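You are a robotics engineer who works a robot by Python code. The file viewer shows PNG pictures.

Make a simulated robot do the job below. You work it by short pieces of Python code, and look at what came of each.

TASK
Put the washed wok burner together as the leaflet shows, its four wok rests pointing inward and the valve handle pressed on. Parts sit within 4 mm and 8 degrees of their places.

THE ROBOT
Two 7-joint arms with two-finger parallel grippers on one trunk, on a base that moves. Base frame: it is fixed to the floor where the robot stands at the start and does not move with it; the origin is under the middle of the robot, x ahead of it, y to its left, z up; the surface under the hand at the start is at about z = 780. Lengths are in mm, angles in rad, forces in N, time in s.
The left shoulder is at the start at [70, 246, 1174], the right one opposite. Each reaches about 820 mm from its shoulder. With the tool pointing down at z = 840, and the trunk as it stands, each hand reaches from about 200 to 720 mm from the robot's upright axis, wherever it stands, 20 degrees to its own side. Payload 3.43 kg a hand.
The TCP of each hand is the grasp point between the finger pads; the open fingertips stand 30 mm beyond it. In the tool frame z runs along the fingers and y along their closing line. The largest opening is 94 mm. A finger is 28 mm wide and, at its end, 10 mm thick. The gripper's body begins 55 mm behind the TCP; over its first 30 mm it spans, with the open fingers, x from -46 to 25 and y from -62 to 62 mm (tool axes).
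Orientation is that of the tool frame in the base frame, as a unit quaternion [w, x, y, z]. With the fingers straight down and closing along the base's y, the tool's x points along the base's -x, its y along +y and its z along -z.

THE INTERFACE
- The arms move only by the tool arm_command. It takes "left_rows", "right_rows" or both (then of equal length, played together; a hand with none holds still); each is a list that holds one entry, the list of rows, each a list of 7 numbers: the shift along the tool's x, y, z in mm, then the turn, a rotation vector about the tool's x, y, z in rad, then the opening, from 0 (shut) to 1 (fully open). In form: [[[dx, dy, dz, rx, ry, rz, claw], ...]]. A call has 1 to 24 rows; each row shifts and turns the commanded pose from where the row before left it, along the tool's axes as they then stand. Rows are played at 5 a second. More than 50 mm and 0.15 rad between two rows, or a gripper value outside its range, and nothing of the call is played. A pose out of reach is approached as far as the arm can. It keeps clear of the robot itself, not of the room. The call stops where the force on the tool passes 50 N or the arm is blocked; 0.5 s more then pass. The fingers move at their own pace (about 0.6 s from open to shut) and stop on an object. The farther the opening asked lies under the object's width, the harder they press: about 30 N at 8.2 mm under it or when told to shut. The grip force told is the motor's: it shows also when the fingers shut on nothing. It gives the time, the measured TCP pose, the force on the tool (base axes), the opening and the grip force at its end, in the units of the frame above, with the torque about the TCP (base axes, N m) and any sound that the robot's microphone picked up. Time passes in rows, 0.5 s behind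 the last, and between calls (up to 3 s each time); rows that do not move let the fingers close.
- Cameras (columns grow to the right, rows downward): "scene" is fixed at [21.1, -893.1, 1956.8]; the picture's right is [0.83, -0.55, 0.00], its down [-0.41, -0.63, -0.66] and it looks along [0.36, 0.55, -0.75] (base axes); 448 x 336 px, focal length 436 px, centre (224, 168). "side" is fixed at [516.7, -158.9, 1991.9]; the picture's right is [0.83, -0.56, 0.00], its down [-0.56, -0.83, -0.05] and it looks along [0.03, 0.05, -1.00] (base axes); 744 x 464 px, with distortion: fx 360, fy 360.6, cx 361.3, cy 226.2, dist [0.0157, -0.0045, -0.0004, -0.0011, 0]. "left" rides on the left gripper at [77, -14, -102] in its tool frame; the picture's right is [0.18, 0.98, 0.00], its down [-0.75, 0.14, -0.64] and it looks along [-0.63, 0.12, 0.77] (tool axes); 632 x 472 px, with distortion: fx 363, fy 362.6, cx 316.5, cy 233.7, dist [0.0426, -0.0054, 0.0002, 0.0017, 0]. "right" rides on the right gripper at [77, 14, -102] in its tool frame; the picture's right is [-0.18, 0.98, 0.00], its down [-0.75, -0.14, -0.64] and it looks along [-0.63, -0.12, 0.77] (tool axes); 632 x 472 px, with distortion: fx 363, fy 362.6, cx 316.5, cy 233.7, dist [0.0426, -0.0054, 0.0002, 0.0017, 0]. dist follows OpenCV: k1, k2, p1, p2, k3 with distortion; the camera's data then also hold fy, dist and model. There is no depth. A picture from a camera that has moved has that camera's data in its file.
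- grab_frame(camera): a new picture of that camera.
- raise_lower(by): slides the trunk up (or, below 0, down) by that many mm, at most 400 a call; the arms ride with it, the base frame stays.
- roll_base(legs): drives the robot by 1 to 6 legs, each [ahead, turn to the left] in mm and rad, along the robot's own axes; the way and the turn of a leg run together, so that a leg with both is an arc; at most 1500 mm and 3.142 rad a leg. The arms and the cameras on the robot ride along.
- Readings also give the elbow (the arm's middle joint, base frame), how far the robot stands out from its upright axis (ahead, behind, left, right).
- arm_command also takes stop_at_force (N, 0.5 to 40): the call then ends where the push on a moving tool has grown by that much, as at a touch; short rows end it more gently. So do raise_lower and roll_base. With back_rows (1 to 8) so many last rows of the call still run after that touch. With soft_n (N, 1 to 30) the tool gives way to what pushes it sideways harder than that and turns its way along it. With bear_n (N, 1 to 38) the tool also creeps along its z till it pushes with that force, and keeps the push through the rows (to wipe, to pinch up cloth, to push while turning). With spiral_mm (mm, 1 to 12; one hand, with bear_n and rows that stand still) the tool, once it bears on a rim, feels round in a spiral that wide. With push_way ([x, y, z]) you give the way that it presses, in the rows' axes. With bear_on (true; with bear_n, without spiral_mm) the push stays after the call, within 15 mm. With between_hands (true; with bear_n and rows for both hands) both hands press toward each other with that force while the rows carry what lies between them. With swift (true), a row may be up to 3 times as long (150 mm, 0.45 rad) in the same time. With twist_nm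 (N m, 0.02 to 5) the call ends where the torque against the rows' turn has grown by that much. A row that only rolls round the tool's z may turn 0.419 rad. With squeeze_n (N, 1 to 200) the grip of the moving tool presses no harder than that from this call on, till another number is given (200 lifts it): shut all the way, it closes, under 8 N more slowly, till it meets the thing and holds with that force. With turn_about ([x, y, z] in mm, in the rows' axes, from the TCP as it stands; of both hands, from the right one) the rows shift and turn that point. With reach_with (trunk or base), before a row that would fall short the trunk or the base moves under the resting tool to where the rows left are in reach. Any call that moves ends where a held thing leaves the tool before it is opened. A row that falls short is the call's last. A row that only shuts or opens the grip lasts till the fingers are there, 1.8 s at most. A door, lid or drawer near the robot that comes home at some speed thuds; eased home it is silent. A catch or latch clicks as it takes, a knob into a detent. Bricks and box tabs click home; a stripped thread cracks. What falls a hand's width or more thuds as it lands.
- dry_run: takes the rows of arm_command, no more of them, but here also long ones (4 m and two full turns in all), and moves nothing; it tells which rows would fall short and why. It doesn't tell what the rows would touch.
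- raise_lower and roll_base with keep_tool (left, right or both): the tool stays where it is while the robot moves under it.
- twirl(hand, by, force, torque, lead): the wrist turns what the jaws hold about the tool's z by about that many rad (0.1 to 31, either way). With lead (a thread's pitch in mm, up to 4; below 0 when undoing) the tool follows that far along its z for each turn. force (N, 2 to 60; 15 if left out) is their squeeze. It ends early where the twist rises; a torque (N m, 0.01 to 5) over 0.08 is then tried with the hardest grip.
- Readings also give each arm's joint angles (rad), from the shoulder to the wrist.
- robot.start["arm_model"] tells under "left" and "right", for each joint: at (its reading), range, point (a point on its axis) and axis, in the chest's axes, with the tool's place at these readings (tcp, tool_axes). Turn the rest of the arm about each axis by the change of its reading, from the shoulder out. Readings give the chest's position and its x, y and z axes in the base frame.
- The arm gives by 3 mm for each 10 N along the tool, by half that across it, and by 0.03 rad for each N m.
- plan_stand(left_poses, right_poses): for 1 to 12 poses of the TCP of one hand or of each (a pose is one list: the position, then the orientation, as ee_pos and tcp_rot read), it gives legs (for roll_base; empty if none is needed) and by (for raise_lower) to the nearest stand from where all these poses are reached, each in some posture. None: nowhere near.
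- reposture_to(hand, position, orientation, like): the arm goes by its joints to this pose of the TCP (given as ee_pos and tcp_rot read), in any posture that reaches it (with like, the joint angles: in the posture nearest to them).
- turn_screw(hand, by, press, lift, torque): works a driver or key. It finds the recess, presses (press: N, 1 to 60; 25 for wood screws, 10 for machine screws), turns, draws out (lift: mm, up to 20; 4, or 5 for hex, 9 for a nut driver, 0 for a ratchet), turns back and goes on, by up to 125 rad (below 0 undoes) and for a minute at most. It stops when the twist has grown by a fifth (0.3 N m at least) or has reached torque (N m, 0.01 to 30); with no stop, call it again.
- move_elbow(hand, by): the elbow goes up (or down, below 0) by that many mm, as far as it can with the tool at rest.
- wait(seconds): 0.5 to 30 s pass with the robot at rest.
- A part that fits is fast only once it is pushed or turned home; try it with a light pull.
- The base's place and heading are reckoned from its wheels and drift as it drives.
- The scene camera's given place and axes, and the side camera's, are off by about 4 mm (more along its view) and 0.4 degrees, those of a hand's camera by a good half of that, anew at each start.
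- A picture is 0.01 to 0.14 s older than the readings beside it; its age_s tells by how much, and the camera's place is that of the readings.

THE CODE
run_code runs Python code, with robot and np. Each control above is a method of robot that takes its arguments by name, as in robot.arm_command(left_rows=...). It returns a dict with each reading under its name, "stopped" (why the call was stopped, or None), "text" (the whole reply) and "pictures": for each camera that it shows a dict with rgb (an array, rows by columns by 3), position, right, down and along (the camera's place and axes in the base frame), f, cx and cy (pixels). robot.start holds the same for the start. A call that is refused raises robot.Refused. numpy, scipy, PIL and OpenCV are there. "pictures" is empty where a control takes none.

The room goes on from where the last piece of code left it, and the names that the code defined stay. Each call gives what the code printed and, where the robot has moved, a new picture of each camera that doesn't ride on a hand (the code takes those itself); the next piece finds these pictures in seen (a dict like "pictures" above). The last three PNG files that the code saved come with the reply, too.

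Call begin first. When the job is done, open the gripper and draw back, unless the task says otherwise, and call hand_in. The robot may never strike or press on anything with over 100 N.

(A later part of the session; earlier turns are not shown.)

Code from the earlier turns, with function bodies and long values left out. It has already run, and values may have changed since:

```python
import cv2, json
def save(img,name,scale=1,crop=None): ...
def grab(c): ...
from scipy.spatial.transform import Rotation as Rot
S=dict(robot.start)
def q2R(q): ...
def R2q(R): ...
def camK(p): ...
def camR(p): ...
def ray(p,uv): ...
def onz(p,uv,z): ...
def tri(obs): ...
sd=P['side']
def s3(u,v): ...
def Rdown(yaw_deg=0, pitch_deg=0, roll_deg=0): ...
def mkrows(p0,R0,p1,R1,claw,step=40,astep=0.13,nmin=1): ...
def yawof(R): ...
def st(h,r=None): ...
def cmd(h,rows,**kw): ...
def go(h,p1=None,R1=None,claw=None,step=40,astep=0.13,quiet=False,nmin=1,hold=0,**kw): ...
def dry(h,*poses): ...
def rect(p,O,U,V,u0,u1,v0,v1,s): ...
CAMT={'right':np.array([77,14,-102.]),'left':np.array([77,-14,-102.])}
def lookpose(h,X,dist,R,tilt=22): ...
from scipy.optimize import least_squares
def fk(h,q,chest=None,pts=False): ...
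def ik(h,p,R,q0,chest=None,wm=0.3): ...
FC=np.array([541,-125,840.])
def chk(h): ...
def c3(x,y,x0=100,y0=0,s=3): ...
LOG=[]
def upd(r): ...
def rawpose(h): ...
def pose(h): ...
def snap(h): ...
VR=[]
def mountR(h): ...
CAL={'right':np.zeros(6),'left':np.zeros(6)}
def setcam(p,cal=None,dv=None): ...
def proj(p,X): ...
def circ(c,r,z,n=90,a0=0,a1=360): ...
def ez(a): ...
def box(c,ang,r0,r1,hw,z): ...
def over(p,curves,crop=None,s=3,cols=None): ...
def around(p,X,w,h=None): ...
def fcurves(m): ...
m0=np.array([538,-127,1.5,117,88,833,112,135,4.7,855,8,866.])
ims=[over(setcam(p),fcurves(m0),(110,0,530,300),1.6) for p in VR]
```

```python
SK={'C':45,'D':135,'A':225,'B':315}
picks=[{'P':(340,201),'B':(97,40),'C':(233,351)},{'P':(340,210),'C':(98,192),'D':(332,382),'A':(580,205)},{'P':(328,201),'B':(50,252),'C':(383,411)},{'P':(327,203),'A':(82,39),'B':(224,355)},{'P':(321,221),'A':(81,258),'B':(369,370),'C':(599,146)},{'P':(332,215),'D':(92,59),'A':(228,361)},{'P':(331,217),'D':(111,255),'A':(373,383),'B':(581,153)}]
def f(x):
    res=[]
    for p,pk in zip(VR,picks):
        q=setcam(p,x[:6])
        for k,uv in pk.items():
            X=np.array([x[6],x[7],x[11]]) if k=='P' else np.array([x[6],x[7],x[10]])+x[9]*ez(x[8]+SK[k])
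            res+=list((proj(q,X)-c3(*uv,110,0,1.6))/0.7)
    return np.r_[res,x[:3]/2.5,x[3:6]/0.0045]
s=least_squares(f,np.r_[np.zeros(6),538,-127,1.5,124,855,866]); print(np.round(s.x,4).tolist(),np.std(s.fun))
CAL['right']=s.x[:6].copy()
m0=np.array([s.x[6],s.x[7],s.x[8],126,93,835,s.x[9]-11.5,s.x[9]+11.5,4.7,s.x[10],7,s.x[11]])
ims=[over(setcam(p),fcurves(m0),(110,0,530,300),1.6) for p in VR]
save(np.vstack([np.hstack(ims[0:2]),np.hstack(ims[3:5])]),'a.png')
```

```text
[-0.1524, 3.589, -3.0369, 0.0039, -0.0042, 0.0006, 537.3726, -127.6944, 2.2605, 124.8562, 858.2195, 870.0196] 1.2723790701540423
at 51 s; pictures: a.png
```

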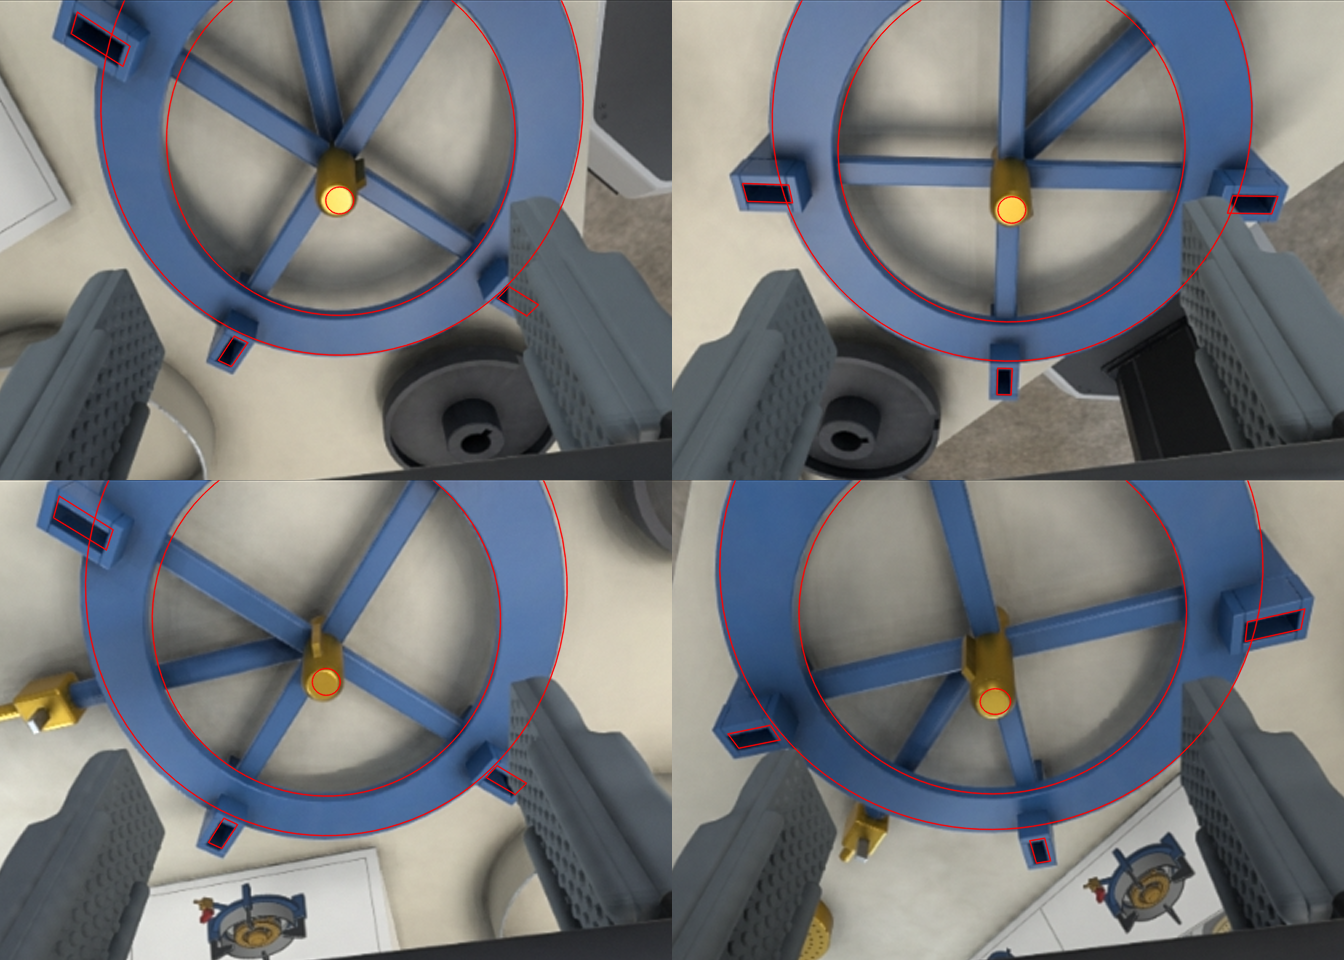

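```python
from scipy.ndimage import map_coordinates, gaussian_filter
def handmask(h):
    m=np.zeros((472,632),np.uint8)
    pts=np.array([(0,472),(0,300),(60,290),(120,210),(160,165),(192,163),(218,220),(205,290),(200,305),(455,278),(433,230),(424,190),(424,122),(460,118),(505,155),(545,240),(632,250),(632,472)])
    if h=='left': pts=np.c_[632-pts[:,0],pts[:,1]]
    cv2.fillPoly(m,[pts.astype(np.int32)],1); return m>0
HM={h:handmask(h) for h in ['left','right']}
def seg(a,b,n=8,t0=0.15,t1=0.85):
    t=np.linspace(t0,t1,n)[:,None]; return np.array(a)*(1-t)+np.array(b)*t
def findedges(p,C,w=3,thr=4,sign=0,mask=True):
    # C: Nx3 polyline samples; returns idx, uv found, normals
    uv=proj(p,C); t=np.gradient(uv,axis=0); t/=np.linalg.norm(t,axis=1)[:,None]+1e-9; n=np.c_[-t[:,1],t[:,0]]
    if 'sm' not in p: p['sm']=gaussian_filter(p['rgb'].astype(float),(0.6,0.6,0))
    H,W=p['rgb'].shape[:2]
    ok=(uv[:,0]>w+2)&(uv[:,0]<W-w-3)&(uv[:,1]>w+2)&(uv[:,1]<H-w-3)
    if mask is True and 'h' in p: mask=HM[p['h']]
    if isinstance(mask,np.ndarray): ok&=~mask[np.clip(uv[:,1],0,H-1).astype(int),np.clip(uv[:,0],0,W-1).astype(int)]
    ds=np.arange(-w-0.5,w+0.51,0.25)
    pts=uv[:,None,:]+ds[None,:,None]*n[:,None,:]
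    prof=sum(np.stack([map_coordinates(p['sm'][...,c],[pts[...,1]+k*t[:,1:2],pts[...,0]+k*t[:,0:1]],order=1,mode='nearest') for c in range(3)],-1) for k in(-1,0,1))/3
    g=prof[:,4:]-prof[:,:-4]; d=ds[2:-2]
    mag=np.linalg.norm(g,axis=2)/1.732 if sign==0 else sign*g.mean(2)
    j=mag.argmax(1); ok&=(j>0)&(j<len(d)-1)&(mag.max(1)>thr)
    off=np.zeros(len(uv))
    for i in np.where(ok)[0]:
        a=max(0,j[i]-3);b=min(len(d),j[i]+4); ww=np.maximum(mag[i,a:b]-0.7*mag[i,j[i]],0); off[i]=(ww*d[a:b]).sum()/ww.sum()
    i=np.where(ok)[0]
    return i,uv[i]+off[i,None]*n[i],n[i]
def efit(views,curvef,m,free=None,ws=(4,3,2,1.5),cal=False,dvs=(0.5,0.0012),prior=None,thr=4,verbose=True,mask=True,sig=0.5):
    # curvef(m,p)-> list of sample arrays
    m=np.array(m,float); free=np.arange(len(m)) if free is None else np.array(free)
    h=views[0]['h']; c=CAL[h].copy(); dv=np.zeros((len(views),6)); m00=m.copy()
    for p in views:
        if 'sm' not in p: p['sm']=gaussian_filter(p['rgb'].astype(float),(0.6,0.6,0))
    for w in ws:
        obs=[]
        for k,p in enumerate(views):
            q=setcam(p,c if cal else None,dv[k]); cs=curvef(m,p); o=[];base=0
            for C in cs:
                i,uv,n=findedges(q,C,w,thr,mask=mask); o.append((i+base,uv,n)); base+=len(C)
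            obs.append([np.concatenate([a[j] for a in o]) for j in range(3)])
        def unpack(x):
            mm=m.copy(); mm[free]=x[:len(free)]; return mm,(x[len(free):len(free)+6] if cal else c),x[len(free)+6*cal:].reshape(-1,6)
        def f(x,raw=False):
            mm,cc,d=unpack(x); res=[]
            for k,p in enumerate(views):
                q=setcam(p,cc if cal else None,d[k]); i,uv,n=obs[k]
                res.append(((proj(q,np.vstack(curvef(mm,p))[i])-uv)*n).sum(1))
            if raw: return res
            r=np.concatenate(res)/sig; r=np.sign(r)*np.sqrt(np.log1p(r*r))*0.6
            ex=[(d/np.array([dvs[0]]*3+[dvs[1]]*3)).ravel()]
            if cal: ex.append(cc/np.array([2.5]*3+[0.0045]*3))
            if prior is not None: ex.append((mm-m00)/np.array(prior))
            return np.concatenate([r]+ex)
        x0=np.r_[m[free],c if cal else [],dv.ravel()]
        s=least_squares(f,x0,x_scale=np.r_[np.ones(len(free)),([1]*3+[.003]*3)*(len(views)+cal)],max_nfev=12)
        m,c,dv=unpack(s.x)
    rr=f(s.x,True)
    cov=np.linalg.pinv(s.jac.T@s.jac); sd_=np.sqrt(np.diag(cov))
    if verbose:
        print('m',m,'\nsd',sd_[:len(free)]); print('n,medres',[(len(r),round(float(np.median(np.abs(r))),2)) for r in rr if len(r)])
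        if cal: print('cal',np.round(c,4).tolist(),np.round(sd_[len(free):len(free)+6],4).tolist())
    return m,c,dv
def fsamp(m,p):
    c=m[:2]; cv=[]
    for k in range(4):
        a=m[2]+45+90*k
        cv+= [circ(c,m[3],m[5],16,a+12,a+78),circ(c,m[4],m[5],16,a+10,a+80)]
        for (r0,r1,hw) in [(m[6],m[7],m[8])]:
            b=box(c,a,r0,r1,hw,m[9])
            for j in range(4): cv.append(seg(b[j],b[j+1],8 if j%2==0 else 4,0.2,0.8))
    cv.append(circ(c,m[10],m[11],20))
    return cv
m0[3]=127.5;m0[4]=95
mF,c,dv=efit(VR,fsamp,m0,cal=True); print(dv*[1,1,1,1000,1000,1000])
ims=[over(setcam(p,c,d),fcurves(mF),(110,0,530,300),1.6) for p,d in zip(VR,dv)]
save(np.vstack([np.hstack(ims[0:2]),np.hstack(ims[3:5])]),'a.png')
pt=dict(VR[0]); pt['tp']=np.zeros(3); pt['tR']=np.eye(3)
for cc in [np.zeros(6),c]:
    q=setcam(pt,cc)
    for uv,y in [((270,505),-47.1),((338,660),-47.1),((988,380),47.1),((985,565),47.1)]:
        v=ray(q,c3(*uv))[0]; print(q['position']+v*(y-q['position'][1])/v[1],end=' ')
    print()
```

```text
m [ 537.67 -128.3     2.42  126.65   95.37  833.63  113.53  136.14    4.85  856.11    7.87  867.83] 
sd [0.22 0.23 0.24 0.9  0.68 2.59 0.82 0.98 0.06 2.49 0.09 2.45]
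n,medres [(158, 0.16), (170, 0.21), (156, 0.2), (168, 0.14), (169, 0.19), (163, 0.16), (173, 0.21)]
cal [0.0181, 2.9922, -0.9564, -0.0011, -0.0033, -0.0011] [0.9775, 0.6462, 2.1461, 0.0011, 0.0013, 0.0041]
[[-0.22  0.2  -0.52  0.51  0.27 -0.39]
 [ 0.16  0.03 -0.13 -0.06 -0.38 -0.28]
 [ 0.33 -0.24  0.18 -0.21 -0.25 -0.02]
 [-0.28  0.24 -0.6  -0.05  0.16  0.2 ]
 [-0.14  0.17  0.11  0.64  0.13  0.26]
 [ 0.06 -0.35  0.24 -0.32  0.08  0.36]
 [ 0.08 -0.05  0.73 -0.23  0.34 -0.02]]
[ 16.46 -47.1   22.05] [ -8.05 -47.1   20.67] [ 8.43 47.1  38.56] [-21.33  47.1   38.61] 
[ 12.8  -47.1   27.45] [-13.02 -47.1   25.97] [14.69 47.1  23.8 ] [-12.12  47.1   23.62]
at 51 s; pictures: a.png
```

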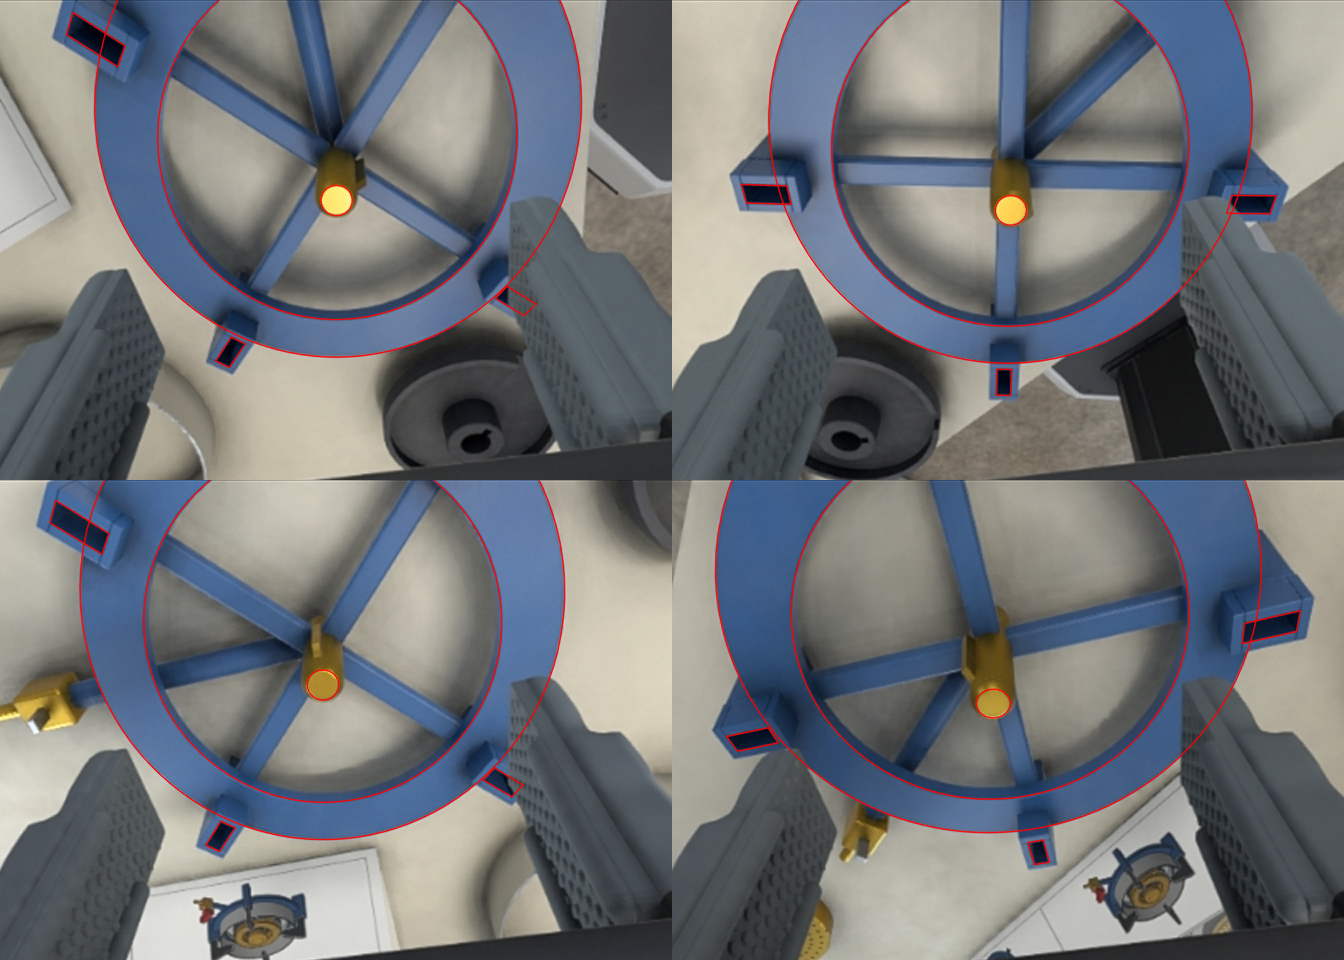

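```python
CAL['right']=c.copy()
go('right',[450,-250,1050],Rdown(0))
for z in (100,200,300): print(onz(sd,(313,275),z),onz(sd,(293,232),z))
print(onz(sd,(240,325),1200),onz(sd,(183,238),1200))
qL=np.array([1.85,0.45,-0.95,1.53,0.9,-1.3,-1.29]); qR=np.array([1.85,0.45,0.95,1.53,-0.9,-1.3,1.29])
def tryik(h,p,yaw,dx,cz=1174,pitch=0):
    best=None
    for q7 in (-2,0,2):
        q0=(qL if h=='left' else qR).copy(); q0[6]=q7
        q,e,m=ik(h,np.array(p,float),Rdown(yaw,pitch),q0,chest=(np.array([dx,0,cz]),np.eye(3)))
        if best is None or (e-m)<(best[1]-best[2]): best=(q,e,m)
    return best
Fc=mF[:2]
for dx,cz in [(110,1174),(110,1100)]:
    print('dx',dx,cz)
    for n,h,p,y in [('rest4','left',(826,305,890),-88),('rest4','left',(826,305,890),92),('rest4hi','left',(826,305,950),-88)]+[(k,'left',np.r_[Fc+120*ez(SK[k]+2.4)[:2],920],SK[k]+2.4+o) for k in 'ABCD' for o in (180,0)]+[('tray','left',(497,200,815),0),('bowl','left',(470,102,830),0),('cap','right',(675,-578,815),0),('handle','right',(590,-610,815),0)]:
        q,e,m=tryik(h,p,y,dx,cz); print(n,round((y+180)%360-180),q,round(e,1),round(m,2))
```

```text
right t 55.5 pos [ 450.83 -252.31 1051.89] yaw 0.4 z [0.005, 0.003, -1.0] F [0.1, -0.1, 0.1] T [0.01, 0.03, 0.02] w 94.2 gf 0.0 stopped: None
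   | right joints allow a turn about the tool's z of: [2.967, -4.538]
[ 222.91 -144.39  100.  ] [259.23 101.26 100.  ]
[ 238.44 -145.16  200.  ] [272.83  87.51 200.  ]
[ 253.97 -145.93  300.  ] [286.44  73.76 300.  ]
[ 203.86 -154.52 1200.  ] [ 202.34   72.7  1200.  ]
dx 110 1174
rest4 -88 [1.52 0.13 0.4  0.19 2.29 1.51 1.11] 21.0 0.16
rest4 92 [ 1.52  0.07 -0.24  0.19  0.69 -1.5   1.93] 21.0 0.16
rest4hi -88 [1.6  0.16 0.7  0.19 1.93 1.67 1.07] 16.6 0.16
A 47 [ 1.46 -0.36  1.47  1.24  0.94  1.78 -1.26] 0.0 0.04
A -133 [ 1.43 -0.36  1.49  1.24  0.89  1.82  1.86] 0.0 0.05
B 137 [ 1.42 -0.4   1.57  0.7  -1.19 -1.7  -2.26] 25.8 0.0
B -43 [ 1.42 -0.4   1.57  0.7   0.91  1.7   2.99] 25.7 0.0
C -133 [1.8  0.05 1.09 1.33 1.52 1.4  1.58] 0.0 0.46
C 47 [ 1.89 -0.    0.96  1.33 -0.7  -1.29  2.3 ] 0.0 0.4
D -43 [ 2.1   0.01  1.    1.94 -0.89 -1.06  1.17] 0.0 0.41
D 137 [ 2.01  0.07  1.06  1.94 -0.96 -1.17 -1.89] 0.1 0.47
tray 0 [ 2.11  0.47  0.39  2.11 -1.34 -0.66  1.47] 0.0 0.41
bowl 0 [ 2.17  0.08  0.49  2.12 -1.18 -0.54  1.66] 0.0 0.39
cap 0 [ 1.5   0.73  0.6   0.5  -0.26 -1.3  -0.09] 0.0 0.46
handle 0 [ 1.81  1.08  0.51  1.02 -0.63 -1.12 -0.03] 0.0 0.99
dx 110 1100
rest4 -88 [1.62 0.16 0.68 0.19 1.94 1.7  1.06] 16.2 0.16
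rest4 92 [ 1.64  0.06 -0.26  0.19  0.76 -1.67  2.  ] 16.1 0.16
rest4hi -88 [1.72 0.14 0.53 0.19 2.03 1.81 0.99] 16.8 0.16
A 47 [ 1.71 -0.36  1.48  1.26  1.18  1.79 -1.27] 0.0 0.05
A -133 [ 1.69 -0.35  1.5   1.26  1.15  1.81  1.87] 0.0 0.05
B 137 [ 1.59 -0.4   1.57  0.71 -0.99 -1.81 -2.2 ] 24.0 0.0
B -43 [ 1.59 -0.4   1.57  0.71  1.02  1.81  2.95] 23.9 0.0
C -133 [1.93 0.08 1.15 1.35 1.57 1.54 1.51] 0.0 0.48
C 47 [ 2.04  0.02  0.99  1.36 -0.54 -1.41  2.3 ] 0.0 0.42
D -43 [ 2.17  0.13  1.15  1.96 -0.73 -1.28  1.2 ] 0.1 0.53
D 137 [ 2.15  0.13  1.16  1.96 -0.74 -1.3  -1.93] 0.1 0.54
tray 0 [ 2.32  0.59  0.43  2.22 -1.12 -0.85  1.38] 0.0 0.3
bowl 0 [ 2.39  0.18  0.56  2.22 -0.89 -0.67  1.48] 0.0 0.3
cap 0 [ 1.83  0.78  0.37  0.74 -0.23 -1.33 -0.02] 0.0 0.7
handle 0 [ 1.86  1.28  0.87  1.15 -0.89 -1.45  0.21] 0.0 1.11
at 56 s; pictures: scene, side
```

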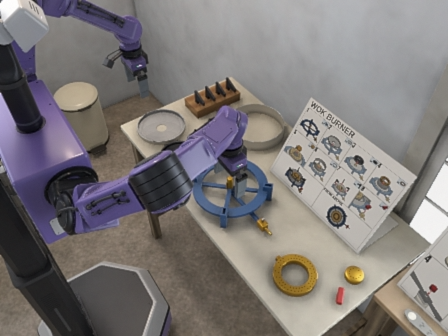

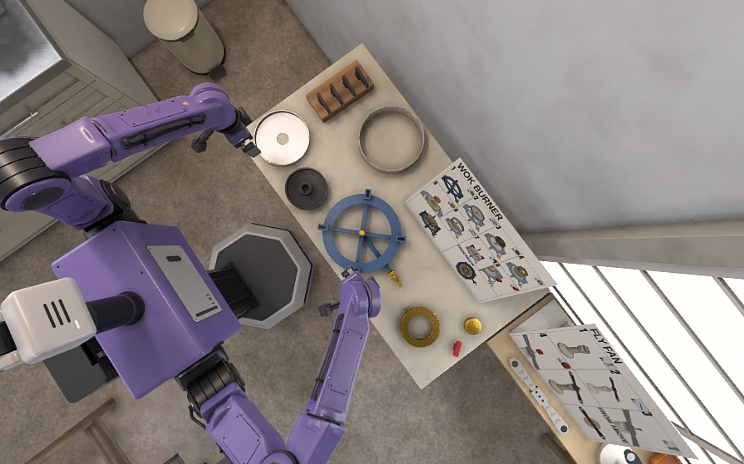

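```python
def look(h,X,d,yaw,pitch=0,tilt=22,via=None):
    R=Rdown(yaw,pitch); x=lookpose(h,X,d,R,tilt)
    r=go(h,x,R,quiet=True)
    if r['stopped'] or 'short' in r['text']: print(r['text'])
    p=snap(h)
    if np.linalg.norm(p['tp']-x)>5: print('off',p['tp'],x)
    return p
def brighten(im,g=0.55): return (255*(im/255.)**g).astype(np.uint8)
print(lookpose('right',(538,-128,840),250,Rdown(90,35),22),lookpose('right',(545,-298,830),200,Rdown(45,25),22))
p1=look('right',(538,-128,840),260,90,35); VR.append(p1)
p2=look('right',(545,-298,830),190,90,0); 
p3=look('right',(545,-298,830),190,0,20)
VV=[p2,p3]
save(over(setcam(p1),fcurves(mF),(110,0,530,300),3),'a.png')
save(np.hstack([over(setcam(p),[],around(setcam(p),(545,-298,825),70),5) for p in VV]),'b.png')
```

```text
[ 537.03 -215.71  936.53] [ 523.01 -322.85  906.25]
at 66 s; pictures: scene, side, a.png, b.png
```

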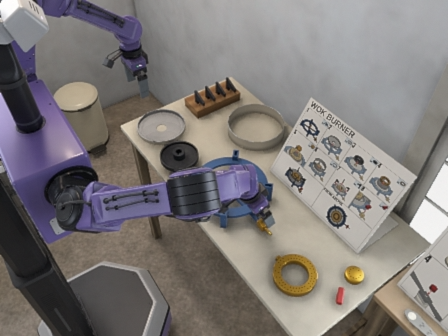

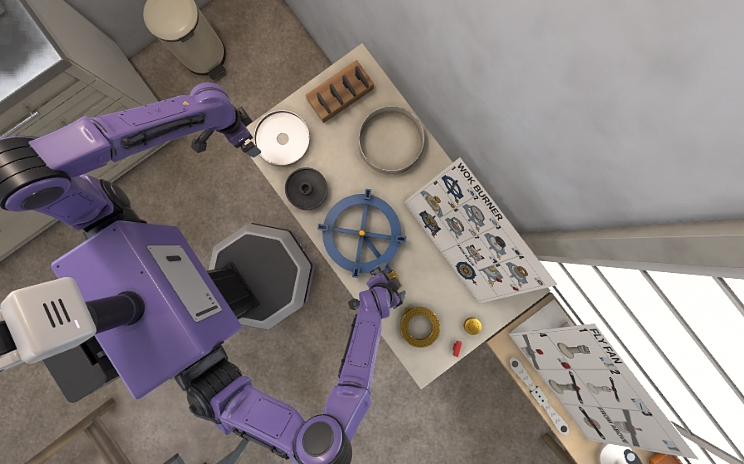

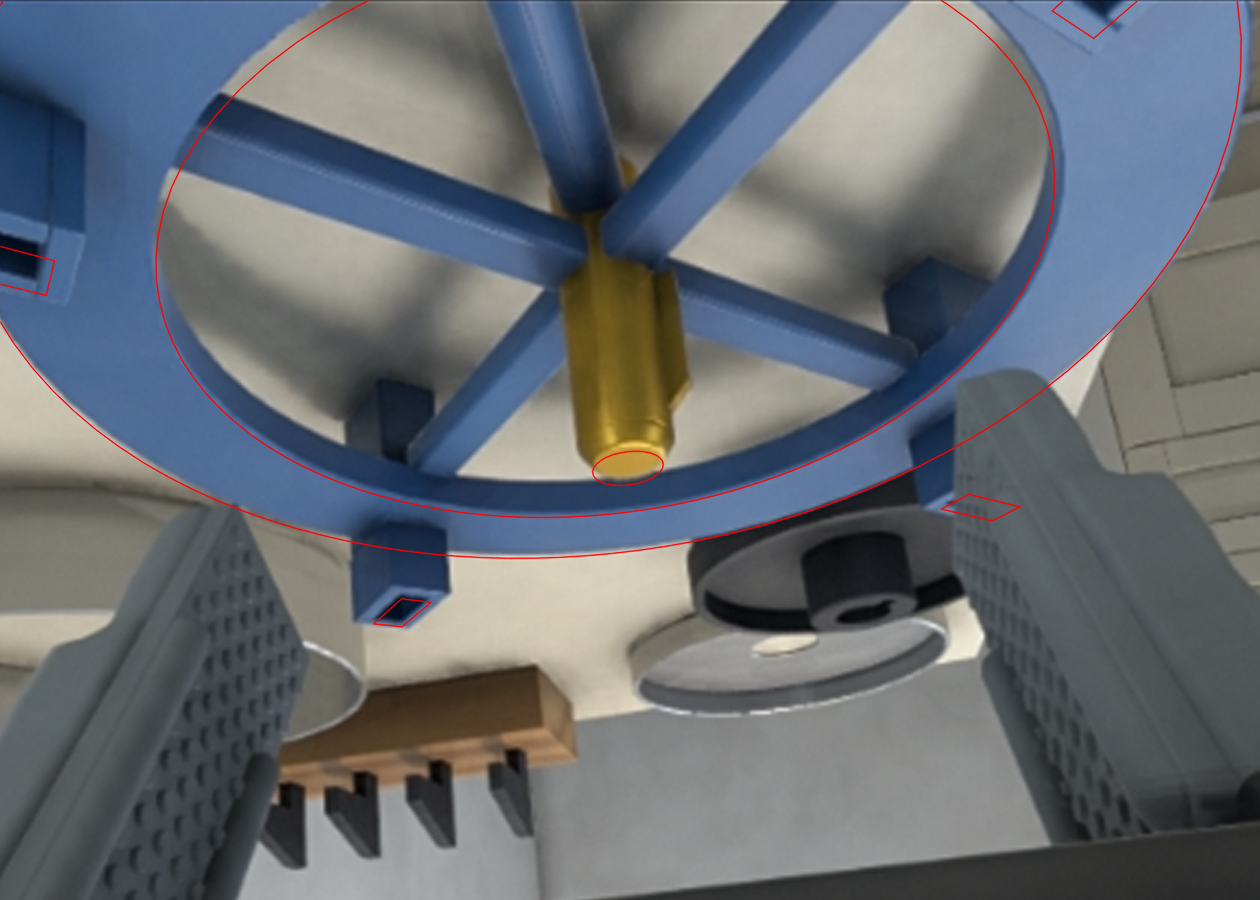

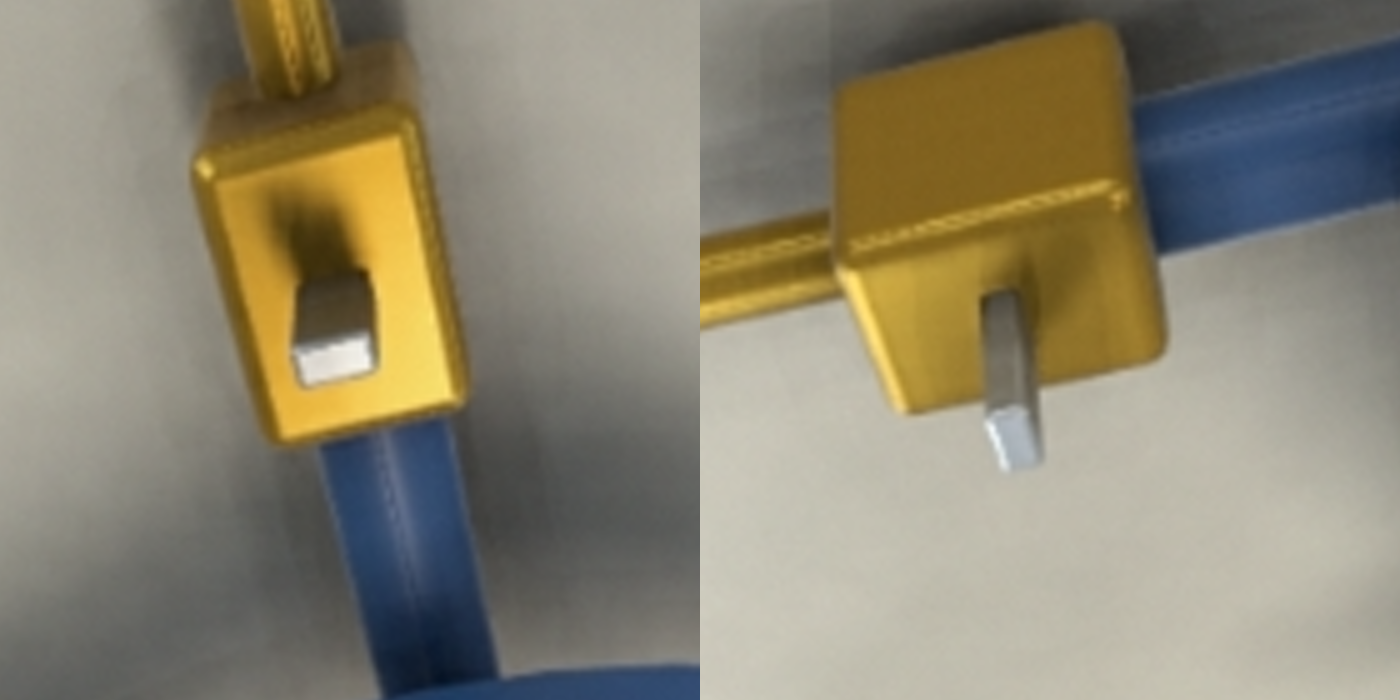

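```python
mF,c,dv=efit(VR,fsamp,mF,cal=True,ws=(5,4,3,2,1.5)); CAL['right']=c.copy(); print(dv*[1,1,1,1000,1000,1000])
save(over(setcam(p1,c,dv[-1]),fcurves(mF),(110,0,530,300),3),'a.png')
go('right',[520,-380,980],Rdown(0),quiet=True)
RP=[look('right',(535,-490,795),240,0,0), look('right',(590,-590,795),230,-45,15)]
save(over(setcam(RP[0]),[],(110,0,530,300),3),'b.png'); save(over(setcam(RP[1]),[],(110,0,530,300),3),'c.png')
```

```text
m [ 537.64 -128.51    2.62  127.     95.65  829.78  113.91  136.57    4.86  852.25    7.93  864.04] 
sd [0.21 0.21 0.16 0.74 0.56 1.05 0.67 0.8  0.05 0.99 0.09 0.99]
n,medres [(158, 0.17), (170, 0.19), (156, 0.2), (169, 0.15), (168, 0.16), (163, 0.16), (173, 0.22), (156, 0.18)]
cal [0.4126, 2.4795, 2.0585, -0.0012, -0.0029, -0.0046] [0.8135, 0.555, 1.515, 0.001, 0.0009, 0.0027]
[[-0.35  0.11 -0.44  0.61  0.41 -0.54]
 [ 0.06 -0.14 -0.05 -0.19 -0.11 -0.28]
 [ 0.25 -0.22  0.12 -0.1  -0.32 -0.05]
 [-0.29  0.17 -0.51 -0.17 -0.03  0.08]
 [-0.4   0.44  0.08  0.82  0.17  0.15]
 [ 0.11 -0.53  0.31 -0.73  0.01  0.3 ]
 [ 0.06 -0.26  0.83 -0.56  0.44  0.05]
 [ 0.54  0.44 -0.34 -1.1  -0.86  0.21]]
at 73 s; pictures: scene, side, a.png, b.png, c.png
```

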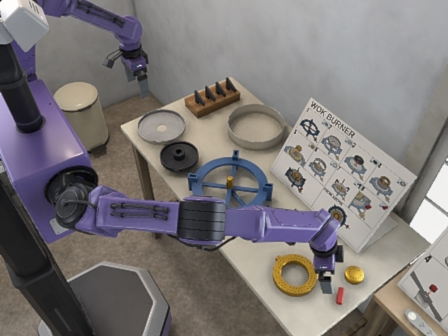

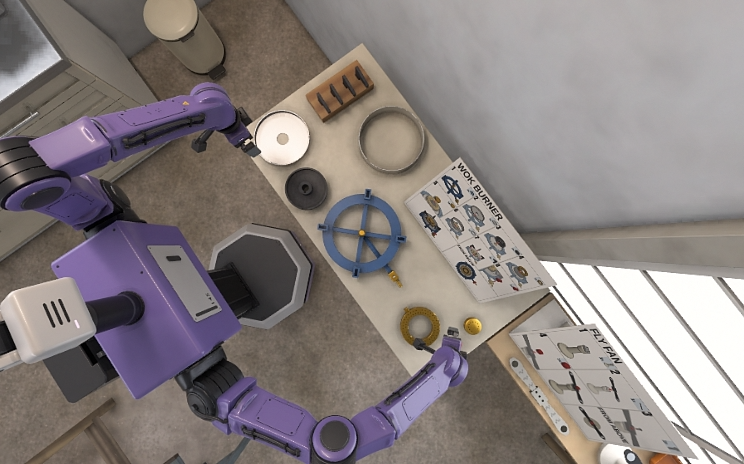

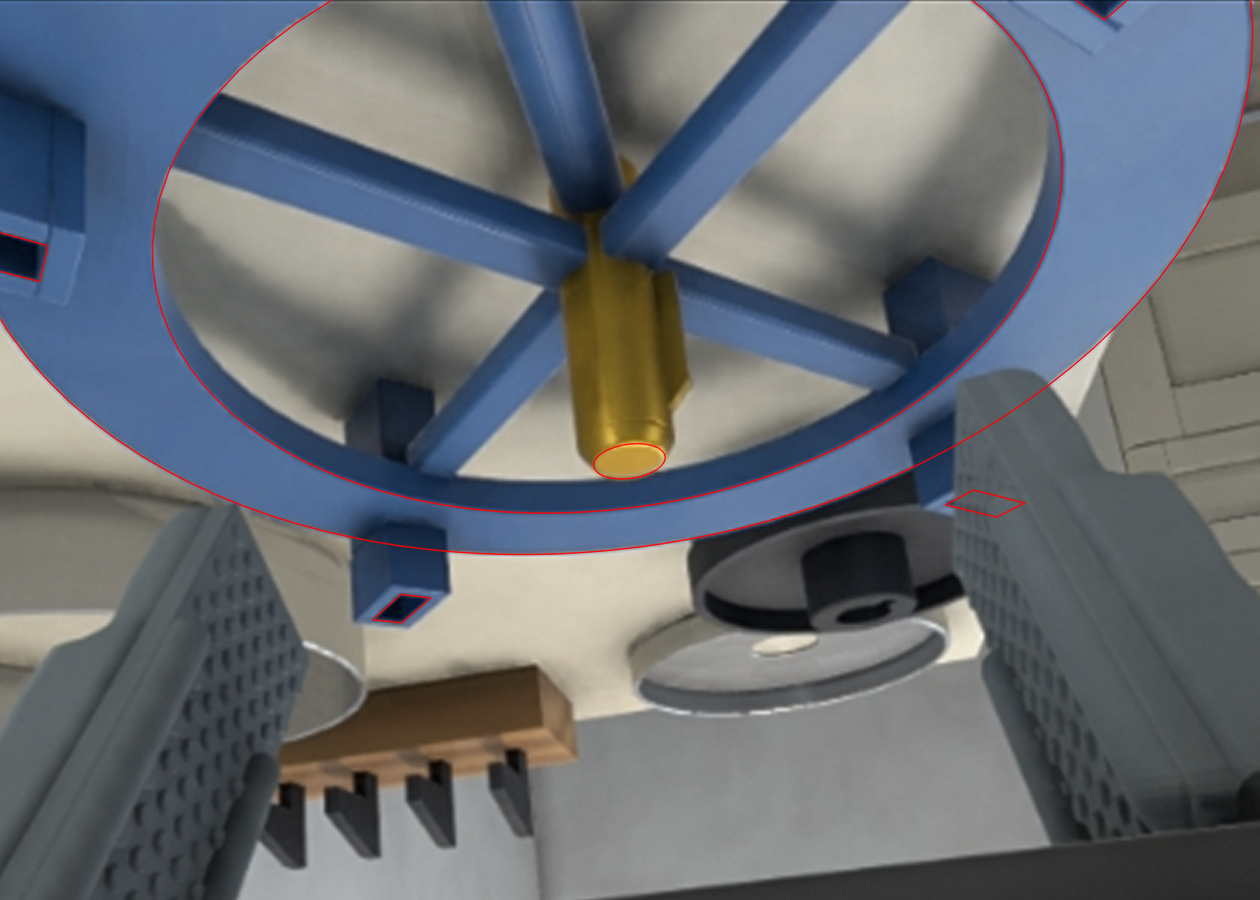

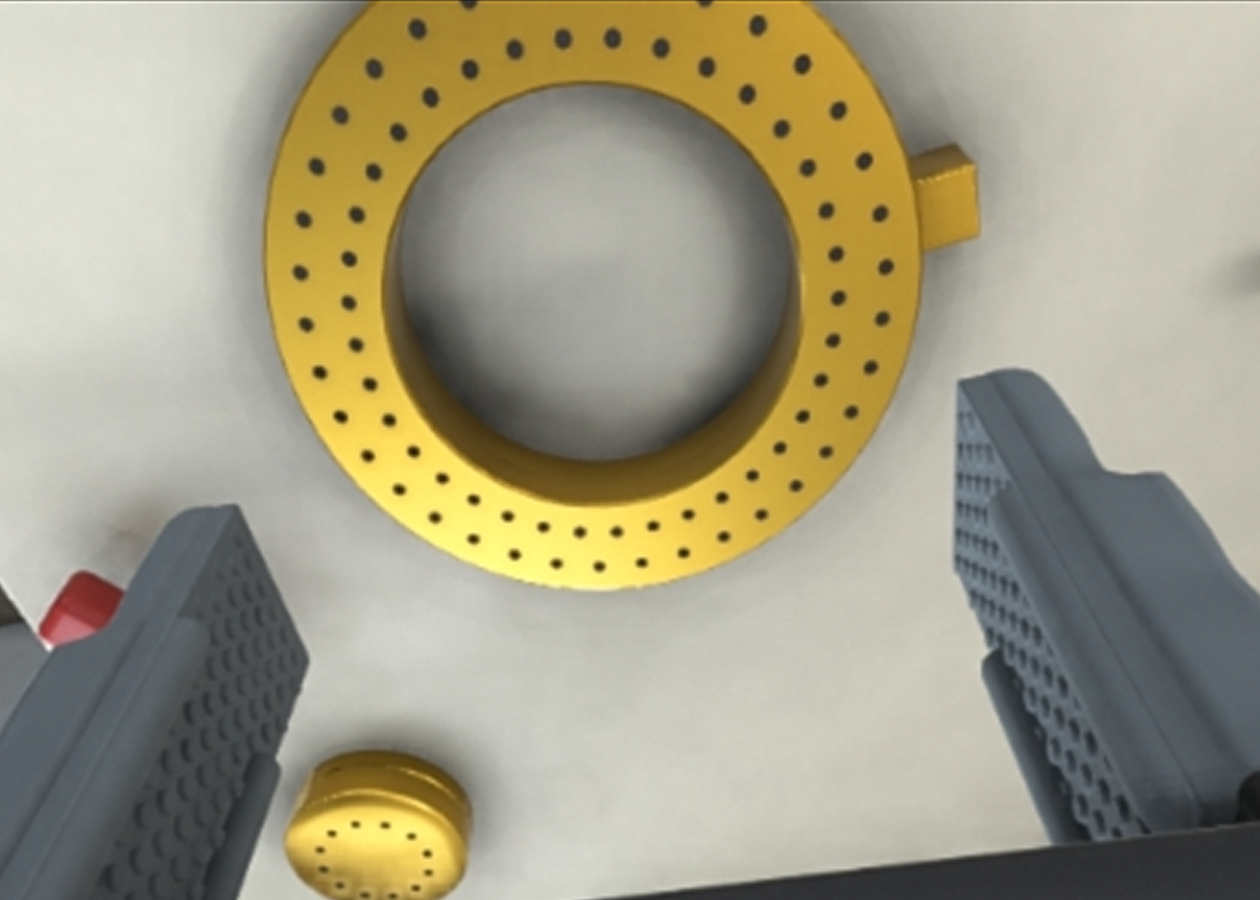

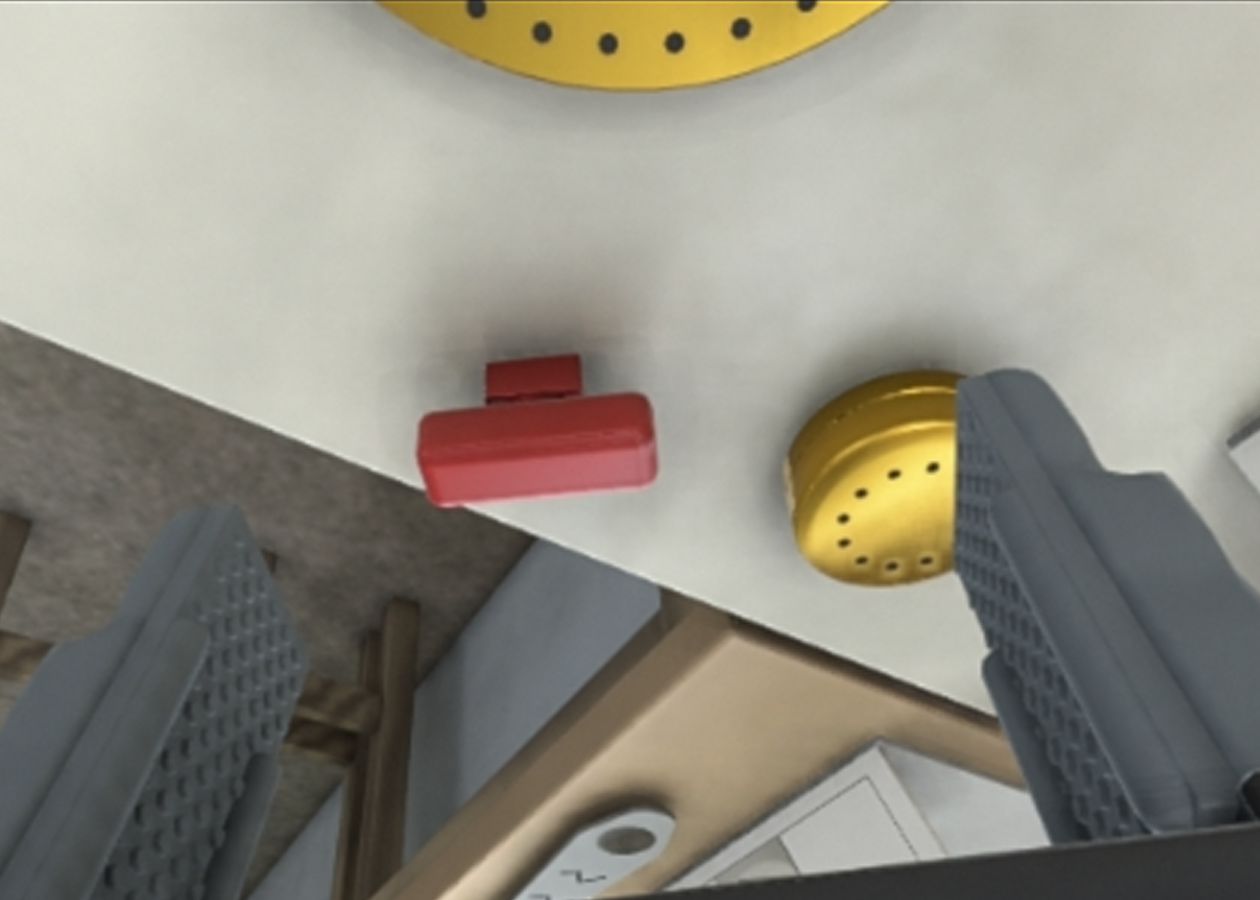

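```python
RP.append(look('right',(535,-490,795),260,90,0))
go('right',[450,-520,1020],Rdown(0),quiet=True)
pl=[(0,0,320),(-70,0,320),(-130,0,320),(-70,30,280),(0,0,320),(70,0,320)]
pz=[(lookpose('left',FC,d,Rdown(y,pt),22),Rdown(y,pt)) for y,pt,d in pl]
dry('left',*pz[:4]); dry('left',*pz[4:])
```

```text
left hand would fall short: row 2 (row 2: the arm would meet the robot's body; short by 49.0 mm and 0.0 rad; another posture of the arm reaches the last pose; with reach_with the robot looks for a place from which the rows are in reach)
left hand would fall short: row 2, 5 (row 2: the arm would meet the robot's body; short by 49.0 mm and 0.0 rad; no clear posture reaches the last pose from here; it does with the base 100.0 mm ahead and 0.0 to the left; it does with the tool turned by [-0.087, -0.244, 0.0] rad about the base axes; with reach_with the robot looks for a place from which the rows are in reach)
at 81 s; pictures: scene, side
```

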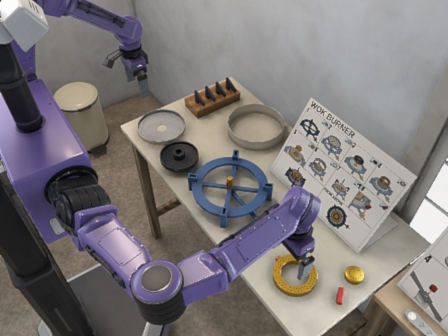

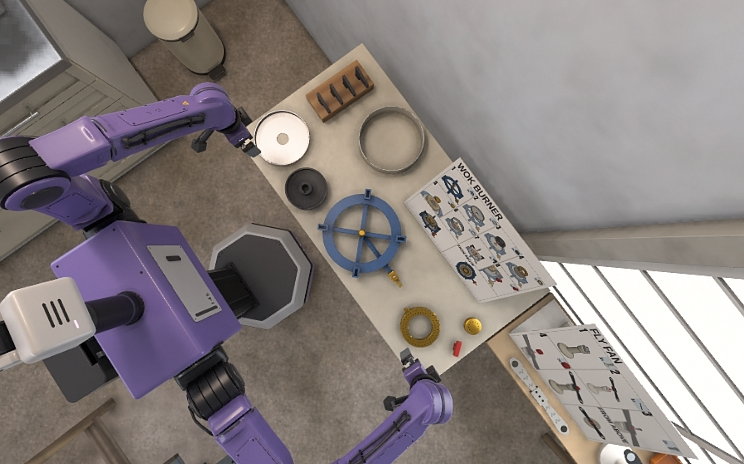

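```python
r=upd(robot.move_elbow(hand='left',by=-200)); st('left',r); print(S['left_joint angles'],S['left_elbow'])
dry('left',*pz[:4]); dry('left',*pz[4:])
dry('left',((538,-128,950),Rdown(0)),((538,-128,880),Rdown(0)))
dry('left',((538,-36,950),Rdown(0)),((538,-36,860),Rdown(0)))
```

```text
left t 81.5 pos [ 417.69  254.28 1061.64] yaw -0.0 z [0.001, 0.0, -1.0] F [0.1, -0.2, 0.9] T [0.02, 0.01, -0.02] w 93.9 gf 0.0 stopped: None
   | left hand out of reach, approached as far as the arm can: row 1
[2.946, -0.244, -0.133, 2.129, 0.621, -1.021, -0.042] [153.4, 179.3, 1446.3]
left hand would fall short: row 2 (row 2: the arm would meet the robot's body; short by 47.0 mm and 0.0 rad; another posture of the arm reaches the last pose; with reach_with the robot looks for a place from which the rows are in reach)
left hand would fall short: row 2, 5 (row 2: the arm would meet the robot's body; short by 47.0 mm and 0.0 rad; no clear posture reaches the last pose from here; it does with the base 100.0 mm ahead and 0.0 to the left; it does with the tool turned by [-0.087, -0.244, 0.0] rad about the base axes; with reach_with the robot looks for a place from which the rows are in reach)
left hand would fall short: row 3 (row 3: the arm would meet the robot's body; short by 19.0 mm and 0.0 rad; another posture of the arm reaches the last pose; with reach_with the robot looks for a place from which the rows are in reach)
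every row is in reach
at 81 s; pictures: scene, side
```

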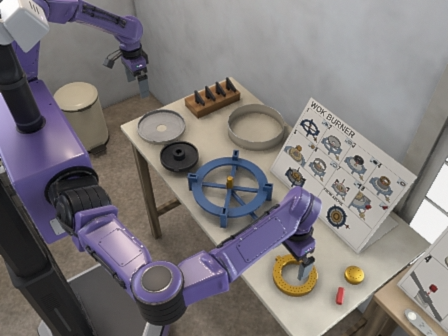

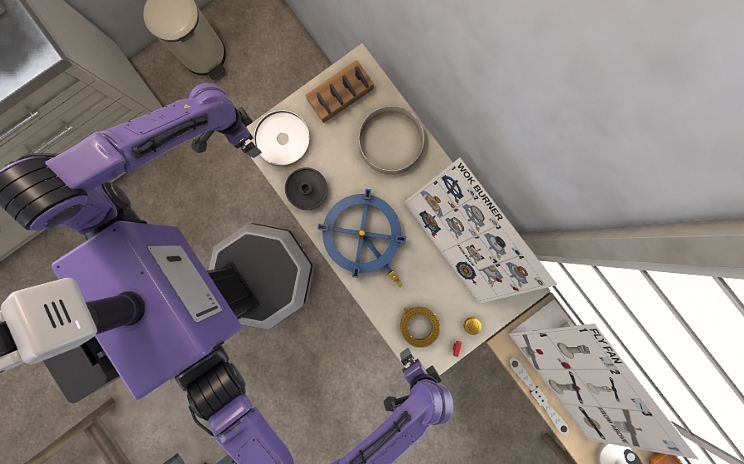

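```python
print(S['right_joint angles'],S['right_elbow'])
for q0 in ([1.85,0.8,1.0,1.8,-1,-1.3,1.2],[1.85,0.8,-1.0,1.8,1,-1.3,-1.2],[1.85,0.8,1.0,1.8,1,1.3,-1.2]):
    q,e,m=ik('left',np.array([450,256,1060.]),Rdown(0),np.array(q0)); print(q,round(e,2),round(m,2),fk('left',q,pts=True)[2][3])
```

```text
[2.786, 1.419, 0.344, 1.642, -0.841, -1.869, 0.714] [114.3, -529.5, 1216.8]
[ 2.14  1.09  1.15  2.   -0.7  -1.88  1.46] 0.0 0.51 [ 208.54  489.37 1249.09]
[ 2.78  0.6   0.31  2.   -0.42 -1.26  0.91] 0.18 0.19 [ 182.31  399.95 1392.87]
[ 2.27  1.06  1.    2.    1.32  1.8  -2.87] 0.01 0.13 [ 205.07  485.15 1266.9 ]
at 81 s; pictures: none, as the robot has not moved
```

```python
qL=np.array([2.14,1.09,1.15,2.0,-0.7,-1.88,1.46])
r=upd(robot.reposture_to(hand='left',position=[450,256,1060],orientation=R2q(Rdown(0)),like=[float(x) for x in qL])); st('left',r); print(S['left_joint angles'],S['left_elbow'])
dry('left',*pz[:4]); dry('left',*pz[4:])
dry('left',((538,-128,950),Rdown(0)),((538,-128,880),Rdown(0)))
```

```text
left t 84.3 pos [ 450.14  256.07 1060.5 ] yaw 0.1 z [-0.002, 0.002, -1.0] F [0.3, 0.1, 0.0] T [0.02, 0.0, -0.02] w 93.9 gf 0.0 stopped: None
[2.225, 1.07, 1.047, 2.005, -0.698, -1.826, 1.422] [206.1, 486.5, 1264.3]
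every row is in reach
left hand would fall short: row 5 (row 5: the arm would meet the robot's body; short by 8.0 mm and 0.209 rad; no clear posture reaches the last pose from here; it does with the base 100.0 mm ahead and 0.0 to the left; it does with the tool turned by [-0.087, -0.244, 0.0] rad about the base axes; with reach_with the robot looks for a place from which the rows are in reach)
every row is in reach
at 84 s; pictures: scene, side
```

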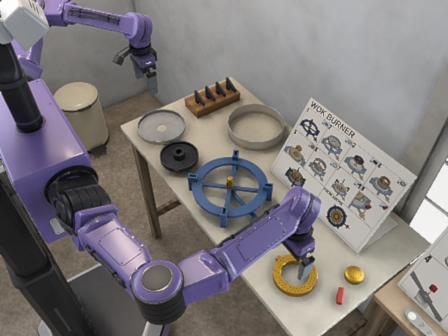

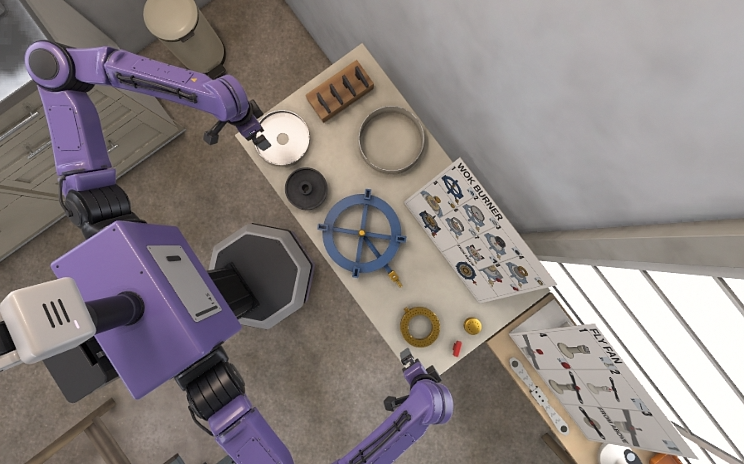

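```python
VL=[]
for y,pt_,d in [(0,0,320),(40,0,300),(-60,0,260),(-130,0,320),(-180,0,300),(-90,33,270)]:
    R=Rdown(y,pt_); x=lookpose('left',FC,d,R,22)
    t=robot.dry_run(left_rows=[mkrows(*pose('left'),x,R,1,200,0.6)])['text']
    if 'every row' not in t: print(y,t); continue
    VL.append(look('left',FC,d,y,pt_))
ims=[over(setcam(p),fcurves(mF),(110,0,530,300),1.6) for p in VL]
save(np.vstack([np.hstack(ims[0:2]),np.hstack(ims[-2:])]),'a.png')
```

```text
at 103 s; pictures: scene, side, a.png
```

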